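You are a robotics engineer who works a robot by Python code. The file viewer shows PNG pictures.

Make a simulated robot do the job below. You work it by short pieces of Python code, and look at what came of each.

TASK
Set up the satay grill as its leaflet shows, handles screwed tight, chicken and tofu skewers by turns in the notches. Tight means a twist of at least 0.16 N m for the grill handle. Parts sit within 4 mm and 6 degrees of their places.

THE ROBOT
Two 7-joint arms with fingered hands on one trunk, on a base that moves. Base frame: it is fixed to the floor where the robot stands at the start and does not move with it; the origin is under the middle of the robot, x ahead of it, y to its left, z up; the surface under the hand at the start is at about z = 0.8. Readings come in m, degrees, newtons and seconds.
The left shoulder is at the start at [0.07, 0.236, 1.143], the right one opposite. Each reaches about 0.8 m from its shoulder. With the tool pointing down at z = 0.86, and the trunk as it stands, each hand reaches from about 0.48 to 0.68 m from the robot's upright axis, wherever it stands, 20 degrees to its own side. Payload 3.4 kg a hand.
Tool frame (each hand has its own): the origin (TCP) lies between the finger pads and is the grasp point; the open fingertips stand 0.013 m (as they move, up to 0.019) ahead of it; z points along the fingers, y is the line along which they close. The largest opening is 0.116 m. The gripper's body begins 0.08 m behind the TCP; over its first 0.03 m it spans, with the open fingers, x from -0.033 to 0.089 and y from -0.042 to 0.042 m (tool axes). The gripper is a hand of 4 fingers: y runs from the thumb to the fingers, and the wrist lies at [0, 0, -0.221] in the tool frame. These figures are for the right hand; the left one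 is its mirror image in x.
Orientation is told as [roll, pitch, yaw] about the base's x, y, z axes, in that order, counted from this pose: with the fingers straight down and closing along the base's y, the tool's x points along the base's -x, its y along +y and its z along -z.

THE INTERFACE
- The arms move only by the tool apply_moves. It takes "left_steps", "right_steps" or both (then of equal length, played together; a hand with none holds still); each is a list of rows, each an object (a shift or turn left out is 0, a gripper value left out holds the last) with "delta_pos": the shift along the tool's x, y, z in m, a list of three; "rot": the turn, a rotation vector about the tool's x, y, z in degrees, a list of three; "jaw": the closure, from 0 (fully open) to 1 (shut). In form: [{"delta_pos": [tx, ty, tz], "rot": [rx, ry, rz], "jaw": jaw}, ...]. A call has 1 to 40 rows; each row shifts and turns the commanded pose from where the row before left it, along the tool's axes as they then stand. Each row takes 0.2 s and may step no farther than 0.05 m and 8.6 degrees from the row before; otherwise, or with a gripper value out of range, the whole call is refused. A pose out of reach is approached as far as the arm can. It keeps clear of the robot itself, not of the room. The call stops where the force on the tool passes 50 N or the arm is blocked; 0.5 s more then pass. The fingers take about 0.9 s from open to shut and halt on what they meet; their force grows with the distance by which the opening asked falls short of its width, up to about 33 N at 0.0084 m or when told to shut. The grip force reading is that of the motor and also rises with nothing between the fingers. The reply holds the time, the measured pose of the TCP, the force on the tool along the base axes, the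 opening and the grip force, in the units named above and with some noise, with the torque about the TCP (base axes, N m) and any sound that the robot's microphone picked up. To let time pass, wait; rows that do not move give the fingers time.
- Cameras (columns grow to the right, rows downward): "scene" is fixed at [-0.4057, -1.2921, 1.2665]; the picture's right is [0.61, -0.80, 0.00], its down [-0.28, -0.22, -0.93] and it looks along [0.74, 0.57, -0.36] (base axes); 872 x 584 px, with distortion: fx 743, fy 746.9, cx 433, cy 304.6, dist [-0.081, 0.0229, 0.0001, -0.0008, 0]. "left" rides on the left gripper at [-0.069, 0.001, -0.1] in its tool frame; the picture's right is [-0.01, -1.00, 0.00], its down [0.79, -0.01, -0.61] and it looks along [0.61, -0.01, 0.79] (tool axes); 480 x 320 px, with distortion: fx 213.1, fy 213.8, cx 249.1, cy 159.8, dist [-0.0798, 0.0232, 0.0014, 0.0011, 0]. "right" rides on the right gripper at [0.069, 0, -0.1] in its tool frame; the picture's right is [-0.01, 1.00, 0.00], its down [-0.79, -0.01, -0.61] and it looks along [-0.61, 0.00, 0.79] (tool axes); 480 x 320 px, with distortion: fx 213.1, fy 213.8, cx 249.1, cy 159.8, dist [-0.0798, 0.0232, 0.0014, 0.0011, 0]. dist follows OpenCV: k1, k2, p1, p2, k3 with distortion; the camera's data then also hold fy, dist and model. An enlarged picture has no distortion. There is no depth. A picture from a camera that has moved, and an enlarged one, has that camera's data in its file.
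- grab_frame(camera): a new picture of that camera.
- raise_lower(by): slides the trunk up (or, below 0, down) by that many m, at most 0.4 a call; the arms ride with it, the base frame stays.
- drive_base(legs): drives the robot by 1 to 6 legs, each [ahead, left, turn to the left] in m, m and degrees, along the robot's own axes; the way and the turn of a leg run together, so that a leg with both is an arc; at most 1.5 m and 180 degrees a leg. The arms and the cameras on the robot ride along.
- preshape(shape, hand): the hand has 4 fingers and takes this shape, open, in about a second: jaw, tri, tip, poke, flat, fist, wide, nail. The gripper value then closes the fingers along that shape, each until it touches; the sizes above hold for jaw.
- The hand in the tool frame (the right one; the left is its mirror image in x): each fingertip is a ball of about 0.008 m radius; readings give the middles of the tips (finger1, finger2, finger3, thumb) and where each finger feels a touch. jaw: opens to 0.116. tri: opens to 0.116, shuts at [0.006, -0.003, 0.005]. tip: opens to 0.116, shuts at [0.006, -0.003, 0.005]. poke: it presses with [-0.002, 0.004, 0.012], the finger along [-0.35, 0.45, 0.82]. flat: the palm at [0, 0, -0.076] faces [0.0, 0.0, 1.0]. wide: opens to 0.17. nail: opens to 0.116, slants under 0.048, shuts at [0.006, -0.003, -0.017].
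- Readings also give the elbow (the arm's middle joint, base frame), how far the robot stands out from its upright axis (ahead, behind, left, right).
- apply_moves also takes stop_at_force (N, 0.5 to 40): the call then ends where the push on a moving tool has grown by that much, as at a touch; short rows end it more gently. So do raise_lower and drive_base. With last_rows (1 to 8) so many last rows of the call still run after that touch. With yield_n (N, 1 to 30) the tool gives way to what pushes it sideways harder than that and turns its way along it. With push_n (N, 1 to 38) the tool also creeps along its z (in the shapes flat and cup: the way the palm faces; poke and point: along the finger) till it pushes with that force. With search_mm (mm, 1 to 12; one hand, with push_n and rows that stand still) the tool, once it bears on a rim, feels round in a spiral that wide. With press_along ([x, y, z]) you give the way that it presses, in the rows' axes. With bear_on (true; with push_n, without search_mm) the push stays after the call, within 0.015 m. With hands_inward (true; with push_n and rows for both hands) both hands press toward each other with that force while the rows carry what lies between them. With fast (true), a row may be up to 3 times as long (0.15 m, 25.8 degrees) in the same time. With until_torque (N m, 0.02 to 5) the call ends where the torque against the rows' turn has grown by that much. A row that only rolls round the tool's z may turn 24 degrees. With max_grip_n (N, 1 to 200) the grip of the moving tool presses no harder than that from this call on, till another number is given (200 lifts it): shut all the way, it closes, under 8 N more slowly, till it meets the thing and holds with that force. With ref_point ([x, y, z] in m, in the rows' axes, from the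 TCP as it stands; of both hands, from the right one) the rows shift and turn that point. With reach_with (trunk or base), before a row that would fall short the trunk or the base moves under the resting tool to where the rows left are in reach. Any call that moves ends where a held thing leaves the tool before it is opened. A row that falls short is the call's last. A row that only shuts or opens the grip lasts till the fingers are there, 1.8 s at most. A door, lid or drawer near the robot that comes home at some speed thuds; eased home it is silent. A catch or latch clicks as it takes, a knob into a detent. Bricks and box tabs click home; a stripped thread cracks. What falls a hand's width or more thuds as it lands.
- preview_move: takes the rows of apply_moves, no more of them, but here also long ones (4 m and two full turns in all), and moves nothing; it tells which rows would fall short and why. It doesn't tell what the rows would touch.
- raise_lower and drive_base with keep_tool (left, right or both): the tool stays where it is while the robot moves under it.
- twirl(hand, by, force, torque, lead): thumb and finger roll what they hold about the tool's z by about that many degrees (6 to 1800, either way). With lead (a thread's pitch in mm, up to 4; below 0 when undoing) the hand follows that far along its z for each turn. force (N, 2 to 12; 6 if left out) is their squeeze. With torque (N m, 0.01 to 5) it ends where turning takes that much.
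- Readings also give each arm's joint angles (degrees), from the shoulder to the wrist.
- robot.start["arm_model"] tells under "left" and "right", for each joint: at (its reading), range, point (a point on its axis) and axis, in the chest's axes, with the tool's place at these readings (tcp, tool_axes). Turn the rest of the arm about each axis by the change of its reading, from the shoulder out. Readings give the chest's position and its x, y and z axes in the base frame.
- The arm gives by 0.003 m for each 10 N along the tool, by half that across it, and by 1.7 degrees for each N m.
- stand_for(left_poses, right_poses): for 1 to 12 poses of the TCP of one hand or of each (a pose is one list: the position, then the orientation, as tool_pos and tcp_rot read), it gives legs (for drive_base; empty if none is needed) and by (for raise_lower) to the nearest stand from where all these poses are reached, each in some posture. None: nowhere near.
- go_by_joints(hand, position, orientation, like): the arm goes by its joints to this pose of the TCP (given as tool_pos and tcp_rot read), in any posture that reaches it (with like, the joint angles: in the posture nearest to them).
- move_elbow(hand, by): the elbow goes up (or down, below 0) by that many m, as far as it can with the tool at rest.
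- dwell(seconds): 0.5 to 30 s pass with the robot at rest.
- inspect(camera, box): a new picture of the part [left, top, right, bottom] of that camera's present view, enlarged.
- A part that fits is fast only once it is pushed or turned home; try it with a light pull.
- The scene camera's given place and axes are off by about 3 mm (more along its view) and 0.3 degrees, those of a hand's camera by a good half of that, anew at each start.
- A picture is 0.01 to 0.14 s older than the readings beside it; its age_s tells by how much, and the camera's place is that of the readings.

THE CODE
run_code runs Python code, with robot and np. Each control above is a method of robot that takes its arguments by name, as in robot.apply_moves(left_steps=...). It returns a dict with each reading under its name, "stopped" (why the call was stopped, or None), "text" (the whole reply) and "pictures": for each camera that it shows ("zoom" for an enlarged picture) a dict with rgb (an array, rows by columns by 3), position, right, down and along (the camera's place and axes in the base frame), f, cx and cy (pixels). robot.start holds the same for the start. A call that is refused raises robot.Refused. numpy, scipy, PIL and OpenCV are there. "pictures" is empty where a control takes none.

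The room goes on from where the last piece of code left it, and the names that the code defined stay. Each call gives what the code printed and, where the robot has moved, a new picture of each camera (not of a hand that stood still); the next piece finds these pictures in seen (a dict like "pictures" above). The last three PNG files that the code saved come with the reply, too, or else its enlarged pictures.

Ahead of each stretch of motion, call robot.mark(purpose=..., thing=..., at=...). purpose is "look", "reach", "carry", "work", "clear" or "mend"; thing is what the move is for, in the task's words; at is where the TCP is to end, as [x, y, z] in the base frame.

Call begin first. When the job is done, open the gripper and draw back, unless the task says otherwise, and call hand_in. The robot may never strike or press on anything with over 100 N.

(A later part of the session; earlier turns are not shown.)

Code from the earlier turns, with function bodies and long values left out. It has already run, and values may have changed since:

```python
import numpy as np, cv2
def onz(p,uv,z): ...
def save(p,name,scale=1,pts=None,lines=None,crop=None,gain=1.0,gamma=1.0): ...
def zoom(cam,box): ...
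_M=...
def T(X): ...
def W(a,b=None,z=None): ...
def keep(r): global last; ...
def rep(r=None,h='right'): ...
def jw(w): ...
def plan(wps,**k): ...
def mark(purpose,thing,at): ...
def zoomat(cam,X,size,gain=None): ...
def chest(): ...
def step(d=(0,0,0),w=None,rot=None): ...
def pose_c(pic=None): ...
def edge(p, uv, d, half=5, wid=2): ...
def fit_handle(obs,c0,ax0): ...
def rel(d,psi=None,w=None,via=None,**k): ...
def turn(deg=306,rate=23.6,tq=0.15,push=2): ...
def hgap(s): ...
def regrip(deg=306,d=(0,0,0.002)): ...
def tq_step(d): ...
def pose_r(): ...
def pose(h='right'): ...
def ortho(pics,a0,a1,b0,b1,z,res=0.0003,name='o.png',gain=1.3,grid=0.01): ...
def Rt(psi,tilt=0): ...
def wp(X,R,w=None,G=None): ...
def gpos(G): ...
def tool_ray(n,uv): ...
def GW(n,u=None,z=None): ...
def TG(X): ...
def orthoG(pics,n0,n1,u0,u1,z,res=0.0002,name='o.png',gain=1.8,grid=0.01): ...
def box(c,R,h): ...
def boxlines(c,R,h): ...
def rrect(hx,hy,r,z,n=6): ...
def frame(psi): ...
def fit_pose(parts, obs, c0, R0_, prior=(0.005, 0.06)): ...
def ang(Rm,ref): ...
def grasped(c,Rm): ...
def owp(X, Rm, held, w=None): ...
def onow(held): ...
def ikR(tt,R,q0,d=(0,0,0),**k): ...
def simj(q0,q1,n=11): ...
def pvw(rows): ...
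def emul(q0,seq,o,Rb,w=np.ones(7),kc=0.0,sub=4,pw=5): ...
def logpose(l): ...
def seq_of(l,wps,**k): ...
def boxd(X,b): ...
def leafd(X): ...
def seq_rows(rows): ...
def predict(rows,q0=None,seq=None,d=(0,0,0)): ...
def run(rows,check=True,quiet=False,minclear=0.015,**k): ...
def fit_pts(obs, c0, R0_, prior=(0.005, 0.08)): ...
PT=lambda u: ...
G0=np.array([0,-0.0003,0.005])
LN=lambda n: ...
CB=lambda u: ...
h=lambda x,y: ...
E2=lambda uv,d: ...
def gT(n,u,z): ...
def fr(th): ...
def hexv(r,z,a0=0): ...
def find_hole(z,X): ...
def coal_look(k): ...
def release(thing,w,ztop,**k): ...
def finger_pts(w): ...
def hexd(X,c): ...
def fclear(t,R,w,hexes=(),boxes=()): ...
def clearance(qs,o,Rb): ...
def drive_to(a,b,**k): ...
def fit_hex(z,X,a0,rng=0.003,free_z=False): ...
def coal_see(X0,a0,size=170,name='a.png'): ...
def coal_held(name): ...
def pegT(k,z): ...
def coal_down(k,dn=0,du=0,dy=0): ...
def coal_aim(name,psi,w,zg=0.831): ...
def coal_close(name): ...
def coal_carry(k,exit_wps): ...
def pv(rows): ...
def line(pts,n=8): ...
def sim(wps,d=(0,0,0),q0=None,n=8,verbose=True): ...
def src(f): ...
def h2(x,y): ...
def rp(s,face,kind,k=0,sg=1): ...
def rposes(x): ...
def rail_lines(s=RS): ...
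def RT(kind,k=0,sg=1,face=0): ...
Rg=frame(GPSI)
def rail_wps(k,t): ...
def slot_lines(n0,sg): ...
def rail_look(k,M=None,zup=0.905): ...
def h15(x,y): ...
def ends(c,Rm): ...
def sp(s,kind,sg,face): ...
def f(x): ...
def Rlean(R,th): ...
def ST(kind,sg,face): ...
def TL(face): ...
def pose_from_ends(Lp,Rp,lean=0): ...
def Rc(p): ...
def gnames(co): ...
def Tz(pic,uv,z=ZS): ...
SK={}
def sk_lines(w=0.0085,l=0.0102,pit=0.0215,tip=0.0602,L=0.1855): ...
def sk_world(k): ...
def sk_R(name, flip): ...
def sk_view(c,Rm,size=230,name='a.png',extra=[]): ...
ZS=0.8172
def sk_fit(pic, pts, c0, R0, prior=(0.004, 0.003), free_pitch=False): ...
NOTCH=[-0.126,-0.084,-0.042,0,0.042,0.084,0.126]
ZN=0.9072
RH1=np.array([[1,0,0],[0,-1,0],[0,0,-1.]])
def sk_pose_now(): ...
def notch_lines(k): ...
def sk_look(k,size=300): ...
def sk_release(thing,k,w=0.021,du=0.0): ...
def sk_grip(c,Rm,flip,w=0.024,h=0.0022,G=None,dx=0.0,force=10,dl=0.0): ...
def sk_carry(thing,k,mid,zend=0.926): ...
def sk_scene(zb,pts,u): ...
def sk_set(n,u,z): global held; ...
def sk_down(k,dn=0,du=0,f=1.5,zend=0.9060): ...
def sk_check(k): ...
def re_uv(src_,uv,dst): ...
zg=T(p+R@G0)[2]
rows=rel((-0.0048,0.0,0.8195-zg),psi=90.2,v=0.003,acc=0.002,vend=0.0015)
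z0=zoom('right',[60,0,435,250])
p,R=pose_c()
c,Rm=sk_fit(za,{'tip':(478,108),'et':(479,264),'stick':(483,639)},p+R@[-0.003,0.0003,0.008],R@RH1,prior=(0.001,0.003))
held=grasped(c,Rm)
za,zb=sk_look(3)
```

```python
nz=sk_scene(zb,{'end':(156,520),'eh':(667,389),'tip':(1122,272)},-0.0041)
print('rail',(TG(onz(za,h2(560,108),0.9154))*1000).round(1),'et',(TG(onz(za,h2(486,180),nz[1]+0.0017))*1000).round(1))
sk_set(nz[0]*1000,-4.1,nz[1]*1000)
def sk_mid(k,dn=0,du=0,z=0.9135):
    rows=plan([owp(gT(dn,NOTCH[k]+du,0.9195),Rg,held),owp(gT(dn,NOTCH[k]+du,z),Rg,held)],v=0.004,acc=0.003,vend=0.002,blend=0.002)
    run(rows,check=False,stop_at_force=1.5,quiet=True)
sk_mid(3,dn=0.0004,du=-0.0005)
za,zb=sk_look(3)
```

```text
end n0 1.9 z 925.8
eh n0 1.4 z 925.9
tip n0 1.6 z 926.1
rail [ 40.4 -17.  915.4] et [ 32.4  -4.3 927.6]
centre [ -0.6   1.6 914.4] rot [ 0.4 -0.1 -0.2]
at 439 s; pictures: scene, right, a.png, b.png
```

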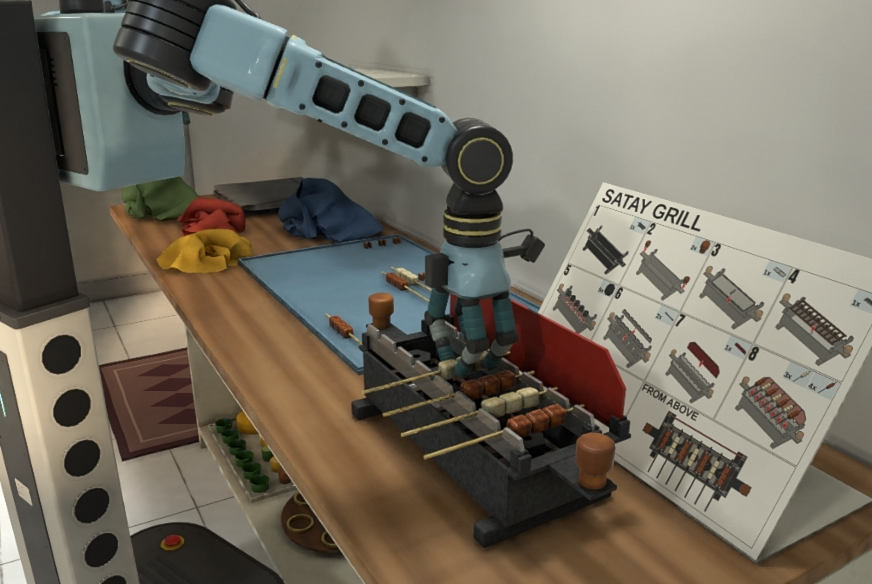

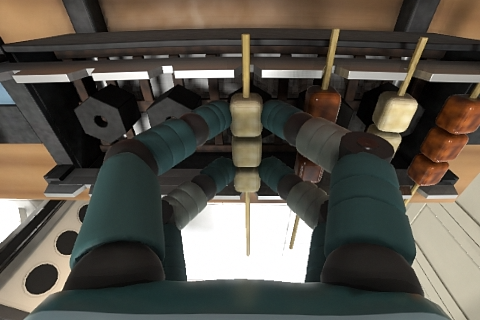

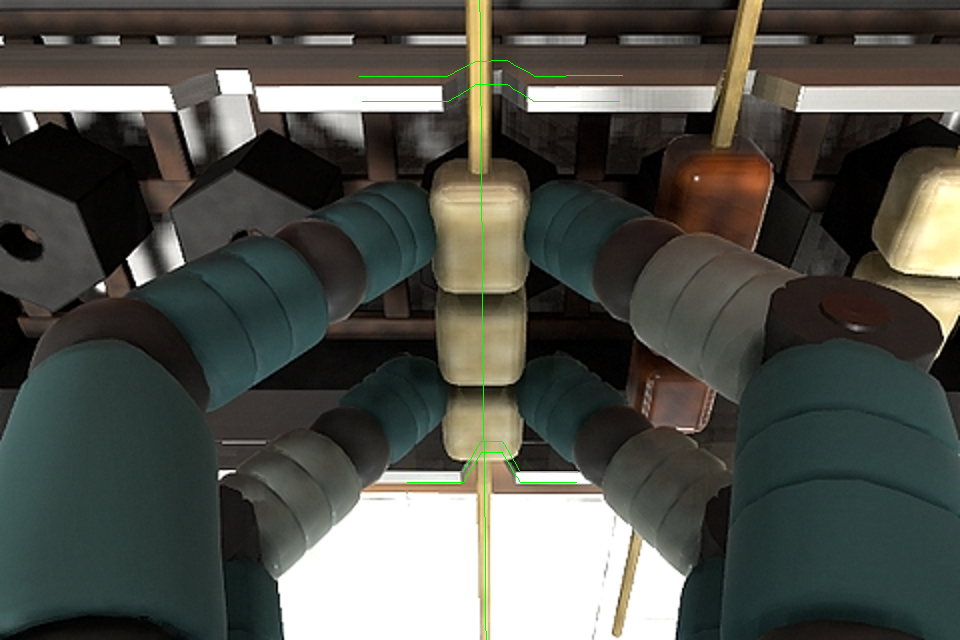

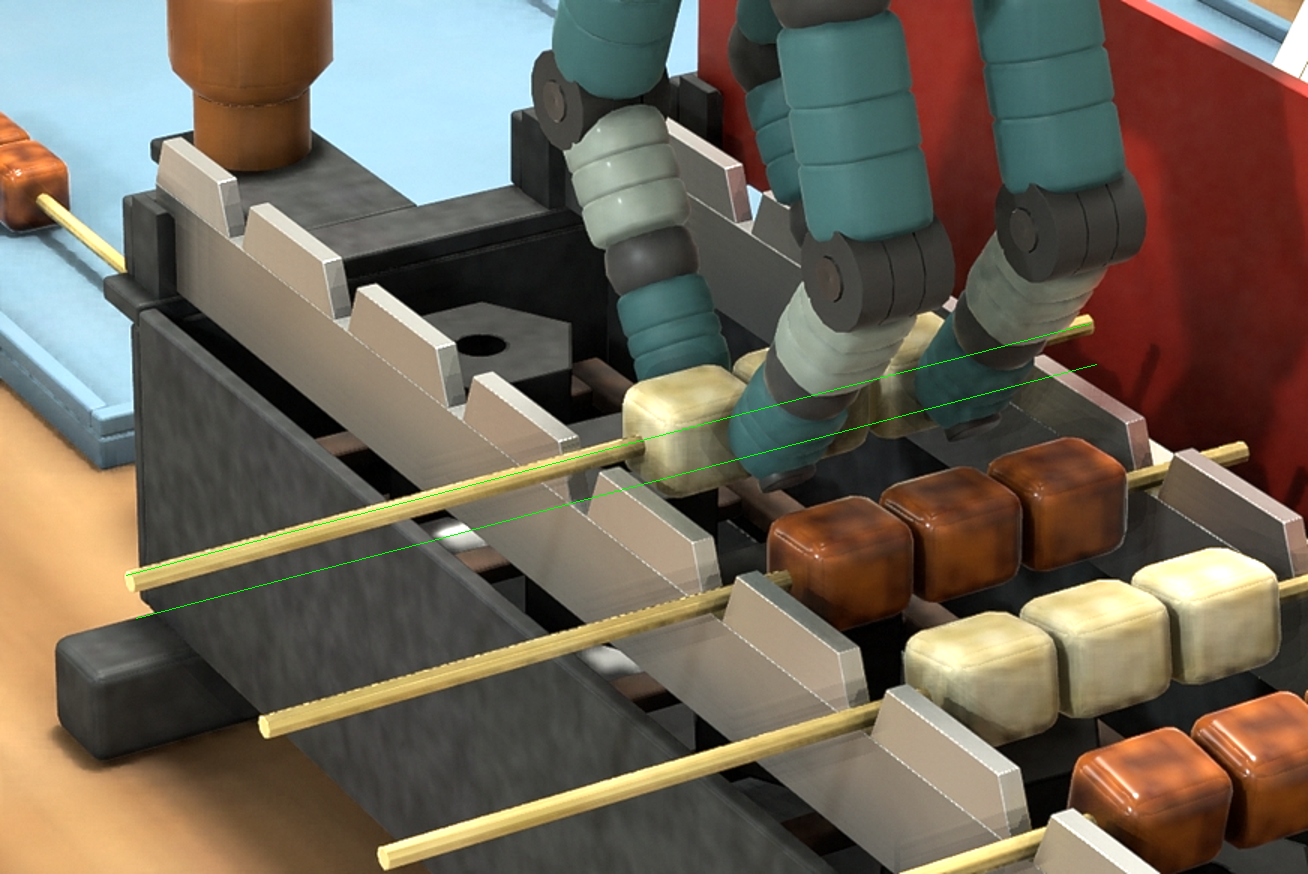

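```python
def sk_last(dz,dn=0,du=0):
    n_=max(2,int(np.ceil(dz/0.003)));w_=np.r_[np.ones(n_),0.5];w_/=w_.sum()
    run([step(np.array([dn,du,-dz])*x) for x in w_],check=False,stop_at_force=1.5,quiet=True)
sk_last(0.0076)
c,Rm=sk_pose_now();assert c[2]<0.9082
sk_release('tofu skewer',3,w=0.0215)
za,zb=sk_check(3)
zk1=zoomat('scene',W((0.72,-0.2,0.817)),80);save(zk1,'c.png',1.2,lines=sk_world('chicken3')+sk_world('tofu2'),gain=1.1)
```

```text
centre [ -0.    1.2 907.6] rot [ 0.3 -0.2 -0.1]
at 442 s; pictures: scene, right, a.png, b.png, c.png
```

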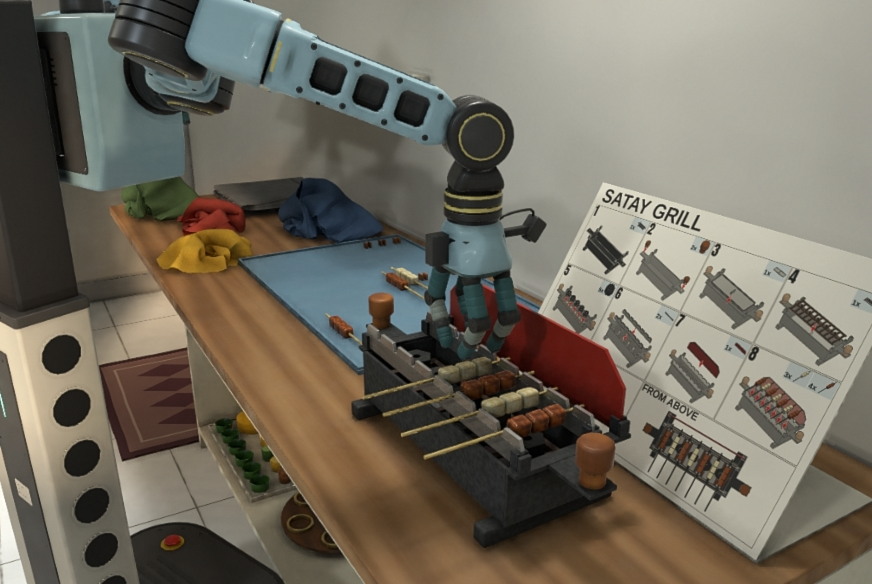

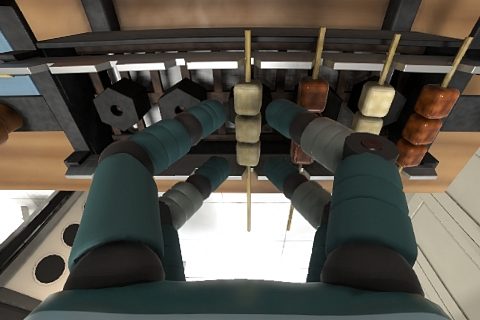

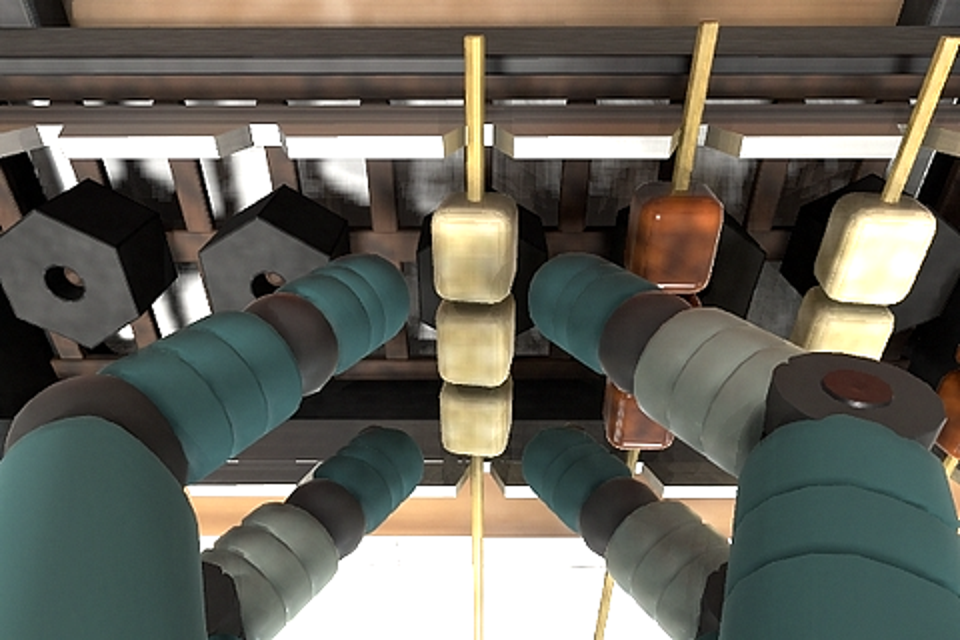

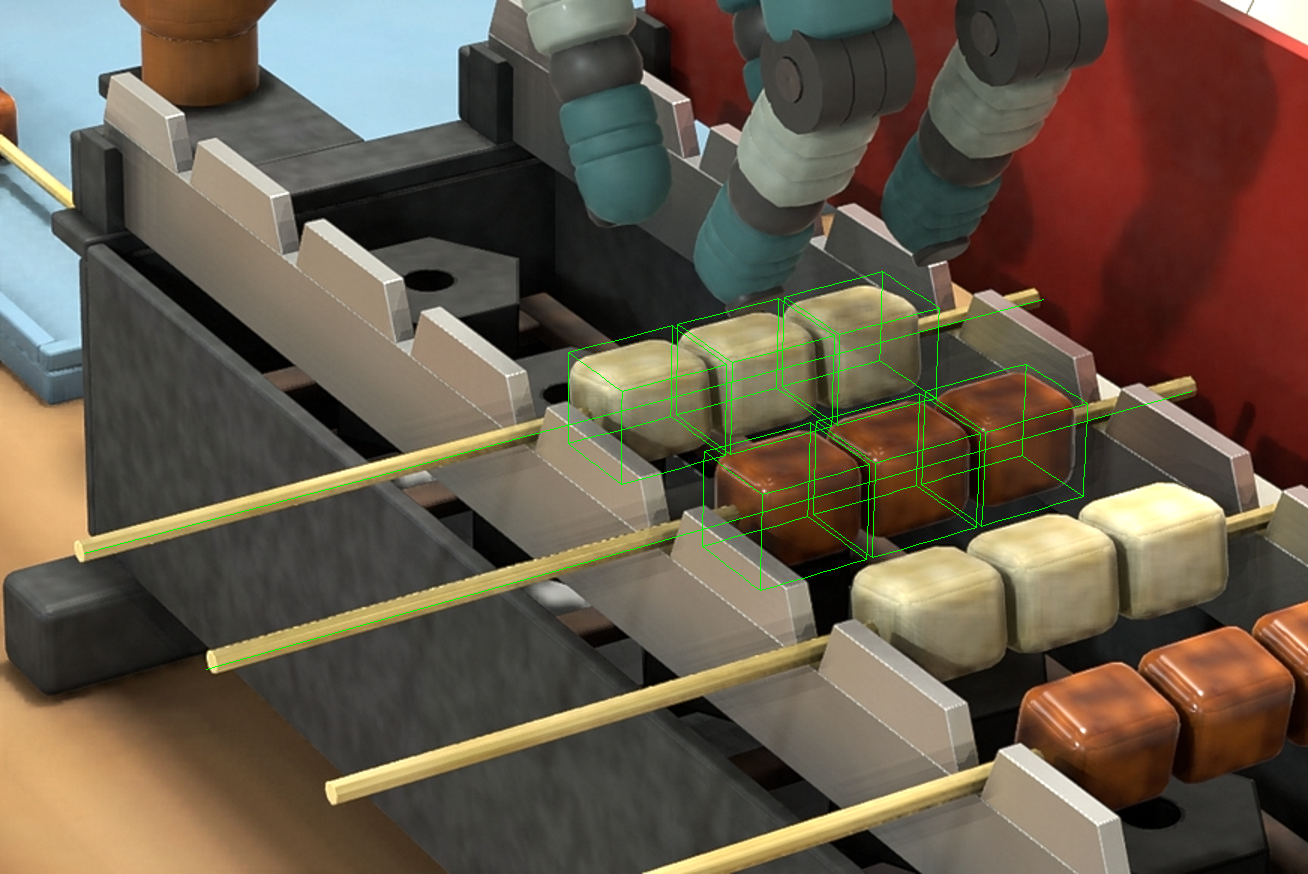

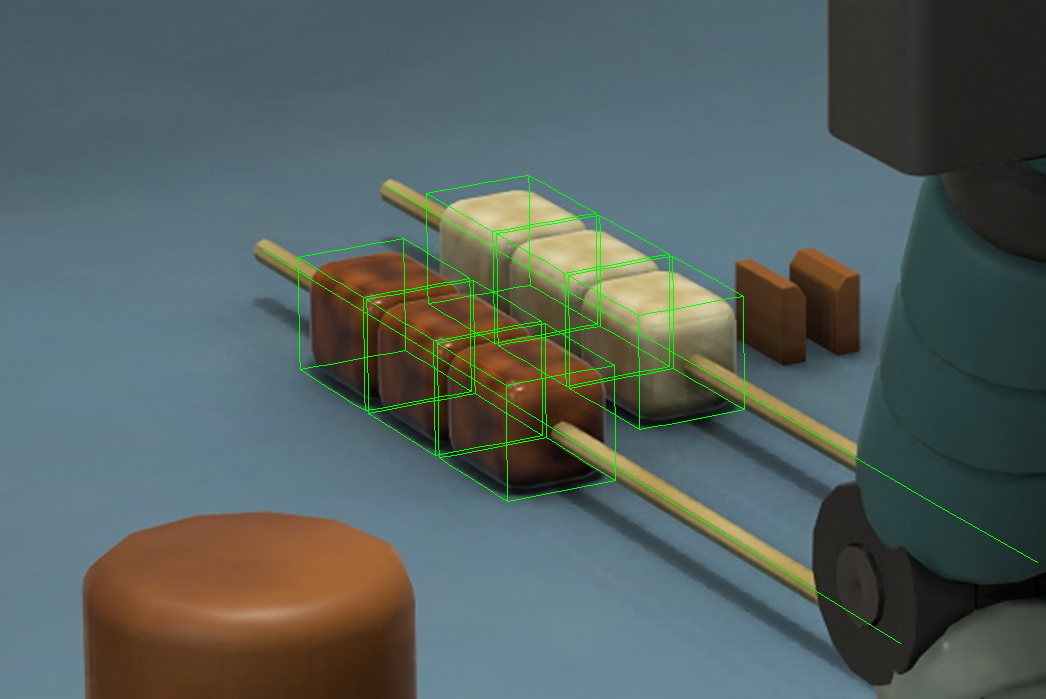

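```python
_=sim([((0.63,-0.53,0.998),135),((0.7087,-0.246,0.824),90),((0.63,-0.53,1.0),20),((0.50,-0.66,0.995),0),((0.478,-0.69,0.98),0),((0.478,-0.69,0.914),0),((0.478,-0.69,0.98),0),((0.63,-0.53,1.0),20),((0.738,-0.19,0.824),90),((0.63,-0.53,1.0),20),((0.521,-0.647,0.98),0),((0.521,-0.647,0.914),0),((0.521,-0.647,0.98),0),((0.62,-0.5,1.0),30),((0.60,-0.38,0.92),80),((0.534,-0.349,0.85),90),((0.534,-0.349,0.824),90),((0.60,-0.38,0.92),80),((0.62,-0.5,1.0),20),((0.52,-0.605,0.98),0),((0.52,-0.605,0.914),0)],d=(0,0,0.045))
print(robot.start['arm_model']['right'] if False else _M['right']['rg'])
```

```text
[ 0.63  -0.53   0.998] q [58, 121, -77, 120, -83, 70, -23] el [ 0.355 -0.611  1.322] d 0.338 err 0.0 {'shield': (0.097, 'palm'), 'leaf': (0.116, 'cam'), 'rails': (0.142, 'palm')}
[ 0.709 -0.246  0.824] q [51, 57, -78, 97, -114, 72, 64] el [ 0.559 -0.49   1.151] d 0.427 err 0.0 {'table': (0.051, 'palm'), 'shield': (0.104, 'palm'), 'leaf': (0.114, 'cam')}
[ 0.63 -0.53  1.  ] q [53, 122, -73, 120, -81, 67, 92] el [ 0.358 -0.607  1.335] d 0.338 err 0.0 {'table': (0.073, 'palm'), 'shield': (0.093, 'cam'), 'hL': (0.113, 'cam')}
[ 0.5   -0.66   0.995] q [58, 147, -94, 117, -74, 59, 77] el [ 0.249 -0.574  1.366] d 0.352 err 0.0 {'shield': (0.101, 'palm'), 'hL': (0.146, 'palm'), 'rails': (0.146, 'palm')}
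[ 0.478 -0.69   0.98 ] q [59, 147, -99, 112, -73, 57, 70] el [ 0.243 -0.575  1.359] d 0.372 err 0.0 {'shield': (0.127, 'palm'), 'rails': (0.131, 'palm'), 'grill': (0.161, 'palm')}
[ 0.478 -0.69   0.914] q [61, 139, -110, 108, -77, 48, 72] el [ 0.269 -0.594  1.335] d 0.387 err 0.0 {'rails': (0.065, 'palm'), 'shield': (0.09, 'palm'), 'grill': (0.095, 'palm')}
[ 0.478 -0.69   0.98 ] q [58, 147, -99, 112, -72, 56, 70] el [ 0.247 -0.575  1.364] d 0.372 err 0.0 {'rails': (0.073, 'palm'), 'shield': (0.094, 'palm'), 'grill': (0.103, 'palm')}
[ 0.63 -0.53  1.  ] q [49, 123, -71, 120, -79, 65, 91] el [ 0.36  -0.604  1.343] d 0.338 err 0.0 {'shield': (0.097, 'palm'), 'rails': (0.134, 'palm'), 'hL': (0.142, 'palm')}
[ 0.738 -0.19   0.824] q [50, 43, -70, 84, -117, 78, 61] el [ 0.573 -0.435  1.121] d 0.467 err 0.1 {'table': (0.051, 'palm'), 'shield': (0.102, 'cam'), 'hL': (0.124, 'cam')}
[ 0.63 -0.53  1.  ] q [43, 124, -68, 120, -77, 62, 90] el [ 0.366 -0.598  1.358] d 0.338 err 0.1 {'table': (0.073, 'palm'), 'shield': (0.102, 'cam'), 'hL': (0.124, 'cam')}
[ 0.521 -0.647  0.98 ] q [48, 142, -92, 117, -70, 51, 80] el [ 0.287 -0.578  1.384] d 0.352 err 0.0 {'shield': (0.094, 'palm'), 'rails': (0.131, 'palm'), 'hL': (0.139, 'palm')}
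[ 0.521 -0.647  0.914] q [48, 132, -101, 113, -75, 41, 84] el [ 0.32  -0.597  1.359] d 0.367 err 0.0 {'shield': (0.053, 'palm'), 'rails': (0.065, 'palm'), 'grill': (0.095, 'palm')}
[ 0.521 -0.647  0.98 ] q [47, 142, -92, 117, -69, 51, 80] el [ 0.289 -0.578  1.386] d 0.352 err 0.0 {'shield': (0.058, 'palm'), 'rails': (0.073, 'palm'), 'grill': (0.103, 'palm')}
[ 0.62 -0.5   1.  ] q [41, 125, -65, 126, -78, 61, 87] el [ 0.368 -0.596  1.363] d 0.314 err 0.0 {'shield': (0.095, 'palm'), 'rails': (0.134, 'palm'), 'hL': (0.135, 'palm')}
[ 0.6  -0.38  0.92] q [33, 102, -62, 135, -104, 62, 71] el [ 0.448 -0.599  1.289] d 0.277 err 0.0 {'hL': (0.099, 'cam'), 'shield': (0.101, 'cam'), 'rails': (0.136, 'cam')}
[ 0.534 -0.349  0.85 ] q [24, 92, -71, 138, -128, 59, 80] el [ 0.468 -0.592  1.243] d 0.260 err 0.0 {'hL': (0.066, 'cam'), 'table': (0.077, 'palm'), 'shield': (0.112, 'cam')}
[ 0.534 -0.349  0.824] q [22, 88, -73, 134, -132, 58, 81] el [ 0.473 -0.588  1.224] d 0.278 err 0.0 {'table': (0.051, 'palm'), 'hL': (0.063, 'cam'), 'grill': (0.126, 'cam')}
[ 0.6  -0.38  0.92] q [32, 102, -62, 135, -104, 62, 71] el [ 0.448 -0.599  1.29 ] d 0.277 err 0.0 {'hL': (0.06, 'cam'), 'table': (0.063, 'palm'), 'shield': (0.11, 'cam')}
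[ 0.62 -0.5   1.  ] q [40, 125, -65, 126, -78, 60, 97] el [ 0.369 -0.595  1.366] d 0.314 err 0.0 {'hL': (0.099, 'cam'), 'shield': (0.103, 'cam'), 'rails': (0.137, 'cam')}
[ 0.52  -0.605  0.98 ] q [45, 143, -89, 126, -73, 48, 88] el [ 0.289 -0.571  1.398] d 0.316 err 0.0 {'shield': (0.095, 'palm'), 'hL': (0.128, 'palm'), 'rails': (0.131, 'palm')}
[ 0.52  -0.605  0.914] q [43, 133, -97, 121, -81, 38, 95] el [ 0.329 -0.592  1.372] d 0.333 err 0.0 {'shield': (0.054, 'palm'), 'rails': (0.065, 'palm'), 'hL': (0.072, 'palm')}
[[ -66.  170.]
 [ -23.  147.]
 [-147.  147.]
 [   2.  144.]
 [-164.  164.]
 [-115.  115.]
 [-172.  172.]]
at 442 s; pictures: none, as the robot has not moved
```

```python
nm='chicken3';c_=SK[nm][0];ps=SK[nm][1]
G2=np.array([-0.019,0,0.005])
tp=np.array([c_[0]-0.0005,c_[1]-0.0255,0.843])
mark('reach','chicken skewer',wp((tp[0],tp[1],0.8195),ps,G=G2)[0])
keep(robot.raise_lower(by=0.055))
rows=plan([((0.64,-0.53,1.0),140,0.022),((0.695,-0.33,0.92),102,0.022),wp(tp+[-0.001,-0.005,0.025],ps,0.022,G2),wp(tp,ps,0.022,G2)],blend=0.025)
run(rows)
za=zoom('right',[60,20,435,270]);save(za,'a.png',2,lines=sk_world(nm)+sk_world('tofu2'),gain=1.3)
```

```text
pred q [53, 58, -78, 99, -112, 74, 64] elbow [ 0.56  -0.496  1.166] err 0.0 clear {'table': (0.076, 'palm'), 'shield': (0.102, 'palm'), 'leaf': (0.108, 'cam')}
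t 447.7 stop None T [ 0.7065 -0.2479  0.8479] rp,psi [ 0.1  0.4 90.6] F [-0.4  0.4 -0.9] M [-0.035  0.007 -0.01 ] w 0.0221 g 0.1
  q [54.1, 59.2, -79.9, 100.4, -112.2, 73.2, 64.9] elbow [ 0.563 -0.499  1.171] chest z 1.2616
  | right joints allow a turn about the tool's z of: [110.0, -240.0]
at 448 s; pictures: scene, right, left, a.png
```

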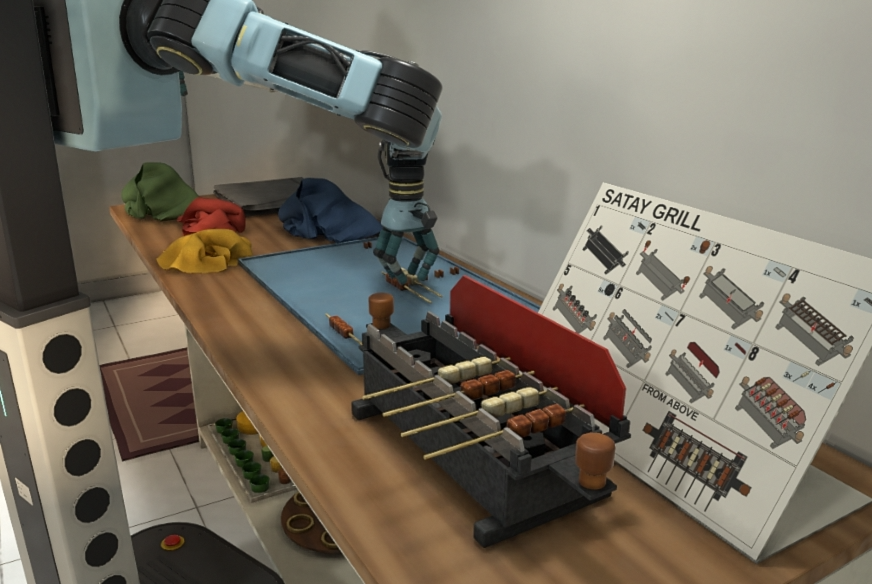

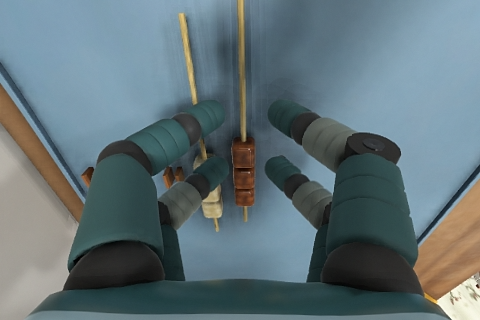

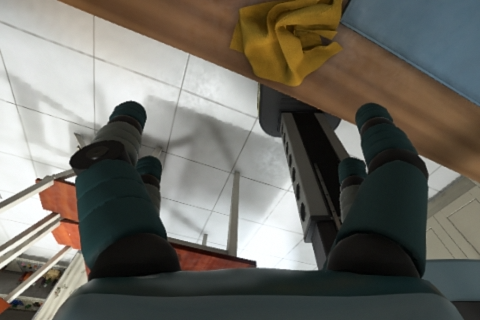

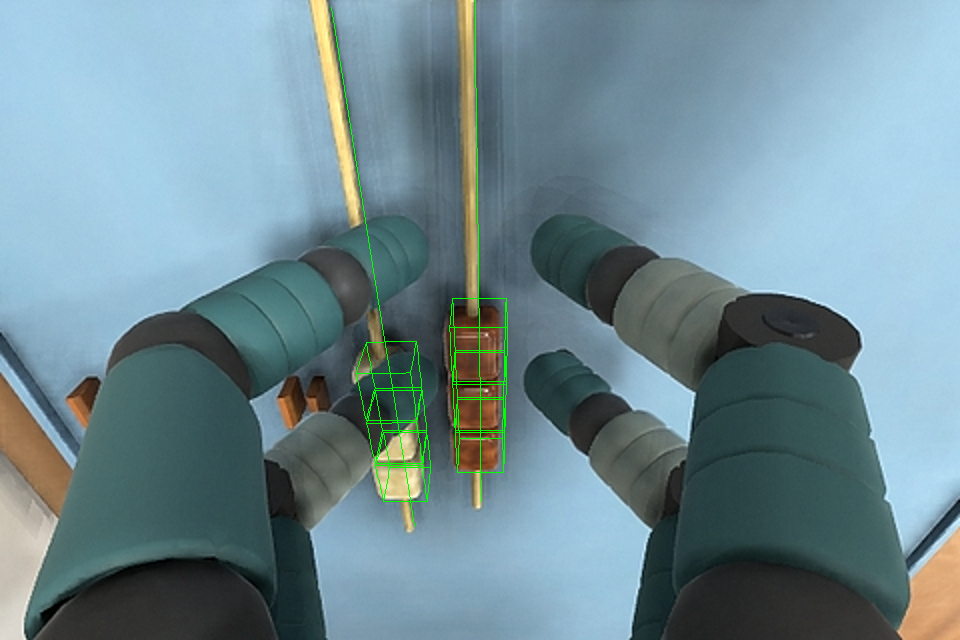

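```python
c,Rm=sk_fit(za,{'stick':(466,0),'eh':(473,315),'tip':(477,508)},W(c_),frame(SK[nm][1]))
pc,Rcm=pose_c();off=T(c+Rm@[-0.0255,0,0]-(pc+Rcm@G2));print(off)
d=T(Rm[:,0]);ps=np.degrees(np.arctan2(d[1],d[0]))
rows=rel((off[0]-0.0006,off[1],-0.0135),psi=ps,via=(off[0]-0.0006,off[1],-0.005),v=0.005,acc=0.004,vend=0.002,blend=0.002)
run(rows,stop_at_force=2,quiet=True);rep()
za=zoom('right',[90,20,405,230]);save(za,'a.png',2,gain=1.3)
zb=zoomat('scene',W((0.72,-0.225,0.825)),80);save(zb,'b.png',1.2,gain=1.3)
```

```text
res [ 0.  -0.1  0.2  0.1 -0.2] centre [ 0.7104 -0.2028  0.8191] yaw 90.27 pitch 0.01 off from G0 [  3.7  44.4 -25.8]
[ 0.0043 -0.0001 -0.0257]
t 449.1 stop None T [ 0.7109 -0.2471  0.8337] rp,psi [-0.1 -0.1 90.1] F [ 0.4  1.1 -0.5] M [-0.011 -0.026  0.   ] w 0.0221 g 0.1
  q [53.0, 57.9, -80.2, 97.9, -112.9, 71.2, 64.5] elbow [ 0.562 -0.494  1.165] chest z 1.2616
  | right joints allow a turn about the tool's z of: [110.0, -240.0]
at 449 s; pictures: scene, right, a.png, b.png
```

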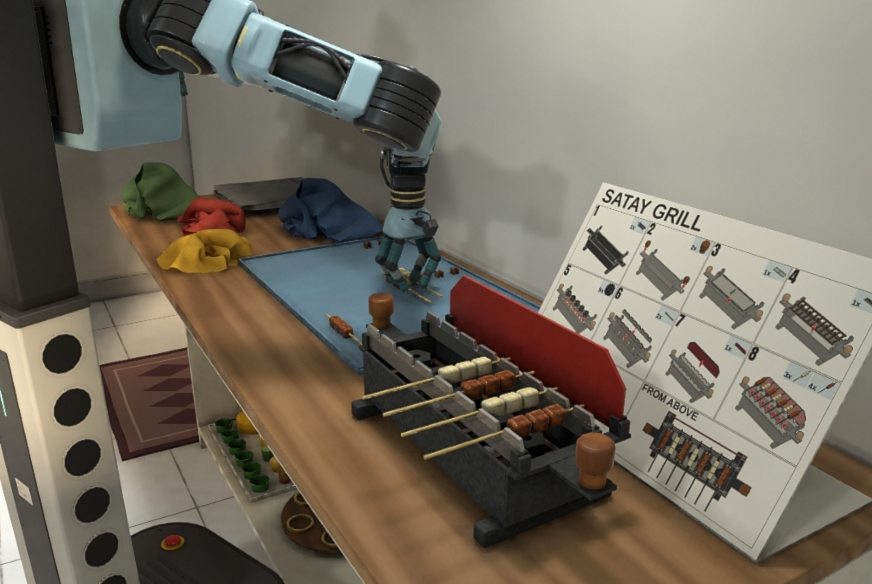

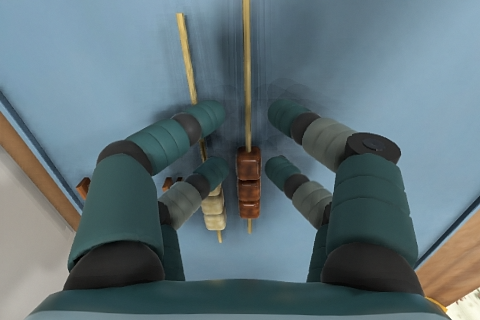

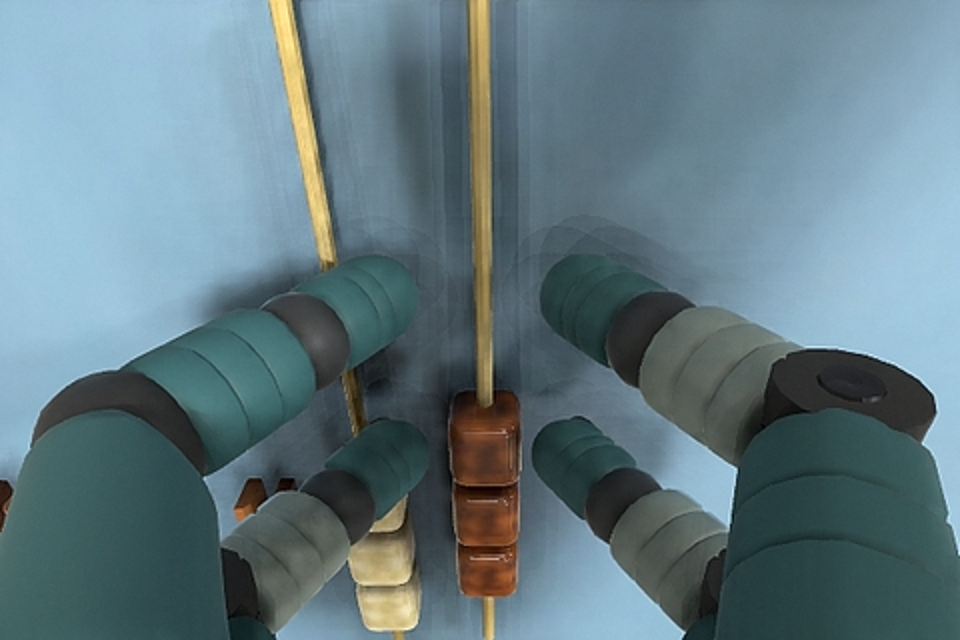

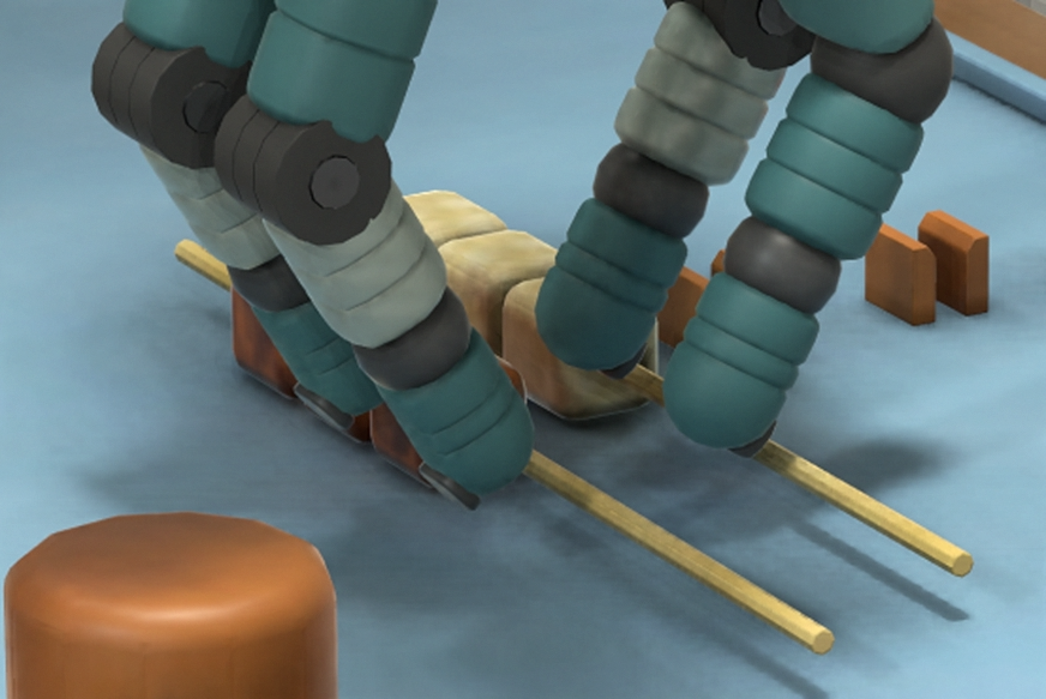

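```python
c,Rm=sk_fit(za,{'stick':(479,0),'eh':(485,406),'stick2':(489,639)},np.r_[c[:2],ZS],Rm,prior=(0.002,0.003))
pc,Rcm=pose_c();off=T(c+Rm@[-0.0255,0,0]-(pc+Rcm@G2));print(off)
p,R=pose();zg=T(p+R@G2)[2];print(zg)
rows=rel((-0.0011,float(np.clip(off[1],-0.0015,0.001)),0.8192-zg),v=0.003,acc=0.002,vend=0.0015)
run(rows,stop_at_force=2,quiet=True,check=False);rep()
z0=zoom('right',[90,20,405,230]);save(z0,'b.png',2,gain=1.3)
p,R=pose();print(T(p+R@G2));assert T(p+R@G2)[2]<0.8215
run([{'jaw':jw(0.0095)},{'jaw':jw(0.0095)},{}],check=False,max_grip_n=10,quiet=True)
rep();print(last['right_fingertips']);za=zoom('right',[90,40,405,250]);save(za,'a.png',2,gain=1.3)
zb=zoomat('scene',W((0.72,-0.225,0.825)),80);save(zb,'c.png',1.2,gain=1.3)
```

```text
res [-0.   0.1 -0.2 -0.1] centre [ 0.7103 -0.2016  0.8181] yaw 90.15 pitch 0.01 off from G0 [  0.3  44.4 -12.4]
[ 0.0007 -0.0001 -0.0124]
0.829595307093929
t 450.5 stop None T [ 0.7103 -0.2474  0.8223] rp,psi [-0.1 -0.1 90.1] F [-0.   0.6  0.4] M [0.   0.   0.01] w 0.0221 g 0.0
  q [52.1, 57.0, -80.6, 96.2, -113.6, 69.8, 64.1] elbow [ 0.566 -0.49   1.16 ] chest z 1.2616
  | right joints allow a turn about the tool's z of: [110.0, -240.0]
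[ 0.7099 -0.2278  0.8175]
t 452.0 stop None T [ 0.7103 -0.2474  0.8226] rp,psi [-0.1  0.  90.1] F [-0.3 -0.1  0.5] M [-0.072 -0.008 -0.03 ] w 0.012 g 9.0
  q [52.1, 56.9, -80.6, 96.2, -113.6, 70.0, 64.2] elbow [ 0.566 -0.49   1.16 ] chest z 1.2616
  | right_touch: [-, [-0.0188, 0.0079, 0.004], [-0.0175, -0.0085, 0.0044], -]
  | right joints allow a turn about the tool's z of: [110.0, -240.0]
[[0.0193, 0.0014, 0.0002], [-0.0182, 0.0143, 0.0042], [-0.0189, -0.014, 0.0043], [0.0192, -0.0067, 0.0012]]
at 452 s; pictures: scene, right, b.png, a.png, c.png
```

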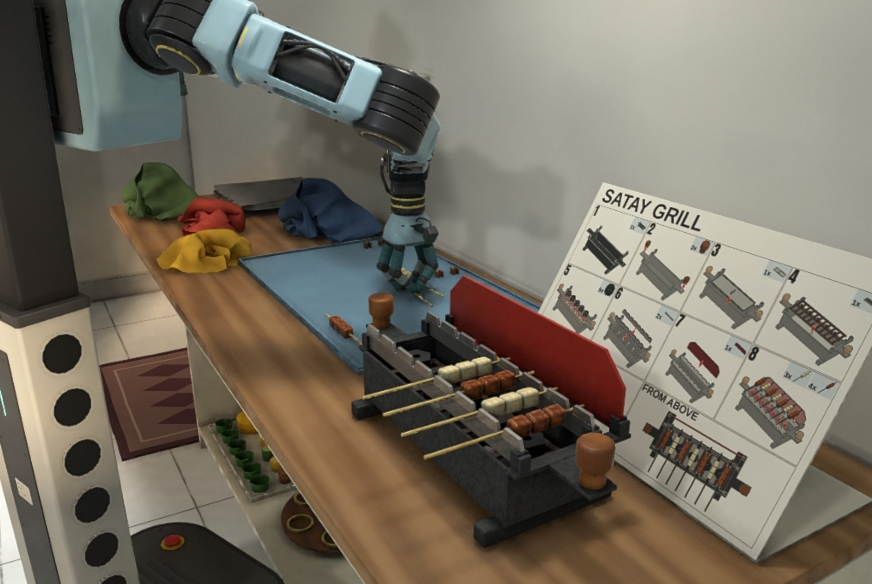

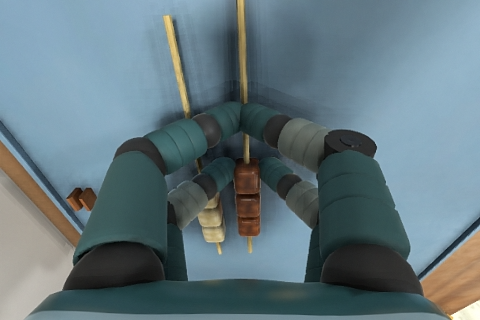

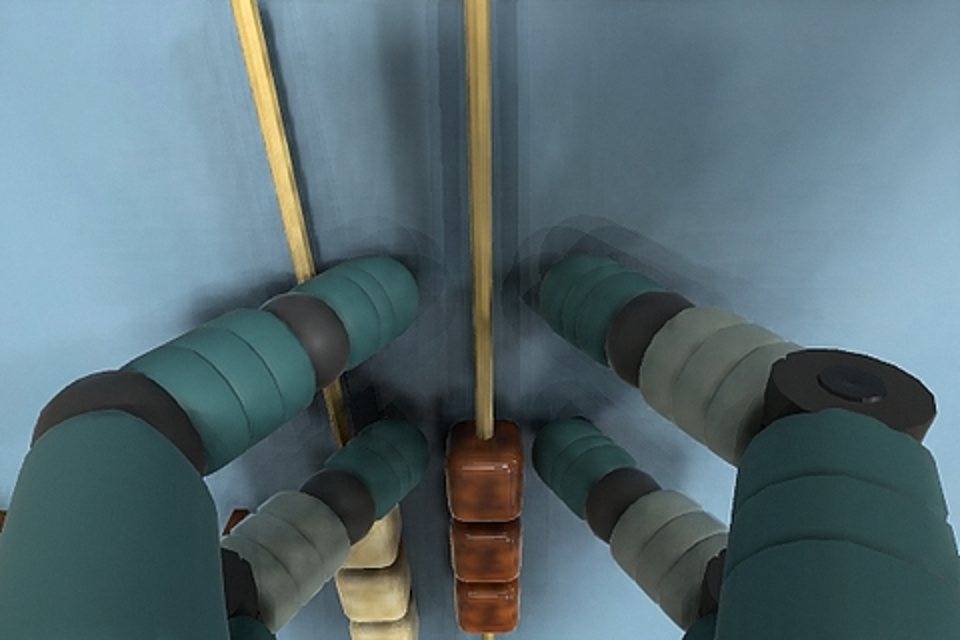

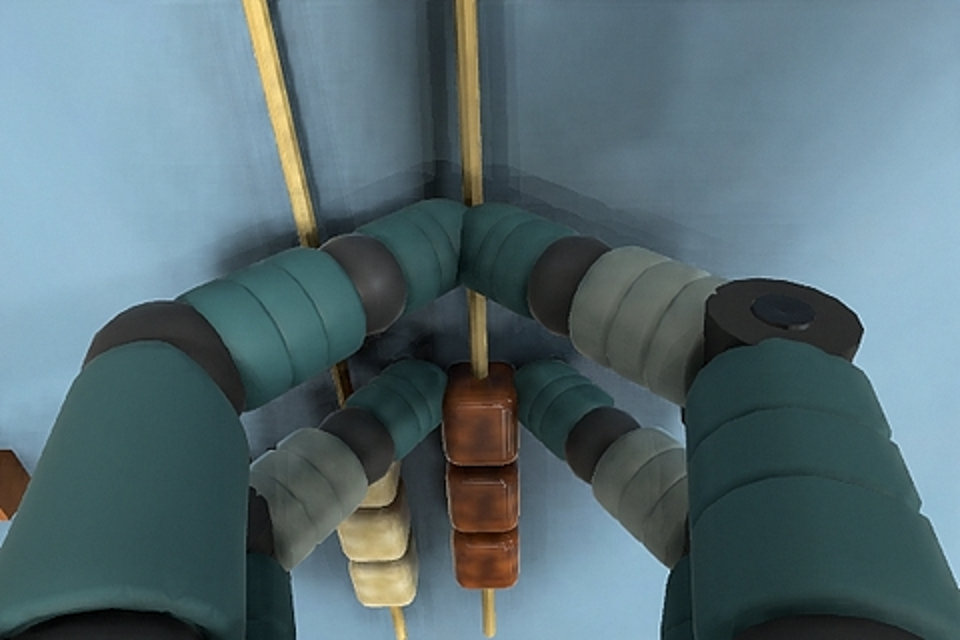

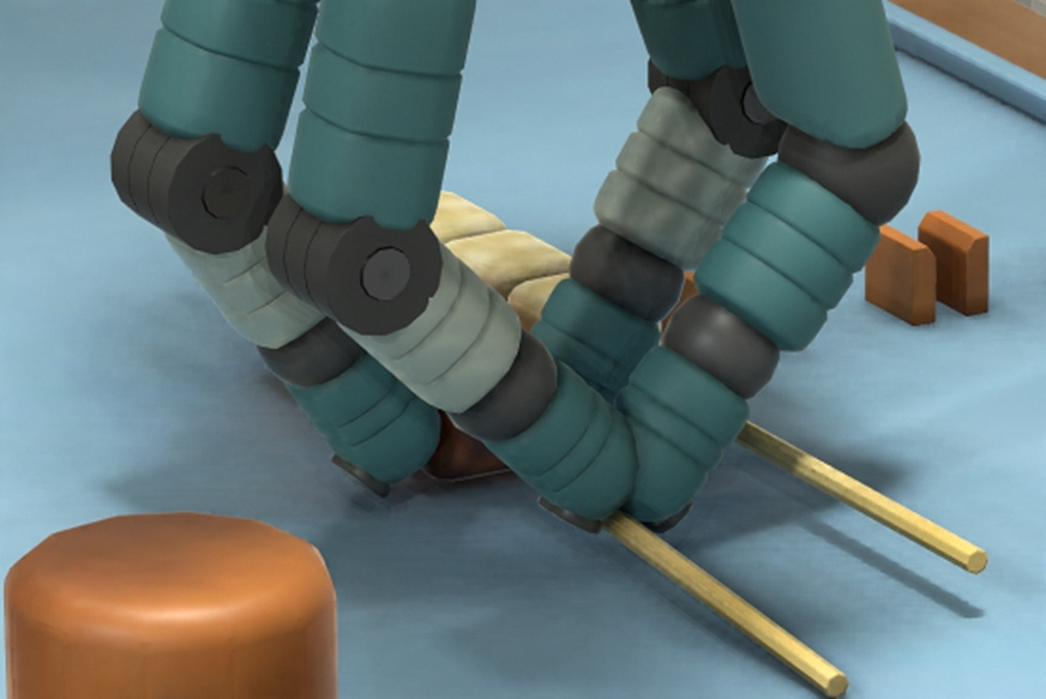

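```python
mark('carry','chicken skewer',gT(-0.044,NOTCH[4],ZN+0.008))
p,R=pose();t=T(p)
rows=plan([(t+[-0.001,0,0.015],R,None),(t+[-0.004,-0.003,0.045],R,None)],v=0.018,acc=0.01,vend=0.012,blend=0.005)
run(rows,check=False);print(last['right_fingertips'])
za=zoom('right',[90,50,405,260]);save(za,'a.png',2,gain=1.3)
zb=zoomat('scene',W((0.705,-0.235,0.86)),110);save(zb,'b.png',1.5,gain=1.3)
```

```text
t 453.3 stop None T [ 0.7045 -0.2495  0.8672] rp,psi [-0.2 -0.1 90.1] F [ 0.2 -0.  -0.3] M [-0.035  0.007  0.01 ] w 0.0122 g 10.4
  q [54.8, 61.4, -78.2, 103.8, -111.2, 75.0, 65.8] elbow [ 0.557 -0.507  1.178] chest z 1.2615
  | right_touch: [-, [-0.0192, 0.0082, 0.0035], [-0.0186, -0.0091, 0.0042], -]
  | right joints allow a turn about the tool's z of: [110.0, -240.0]
[[0.0198, 0.0029, -0.001], [-0.0182, 0.0143, 0.0042], [-0.0189, -0.014, 0.0043], [0.0192, -0.0067, 0.0012]]
at 453 s; pictures: scene, right, a.png, b.png
```

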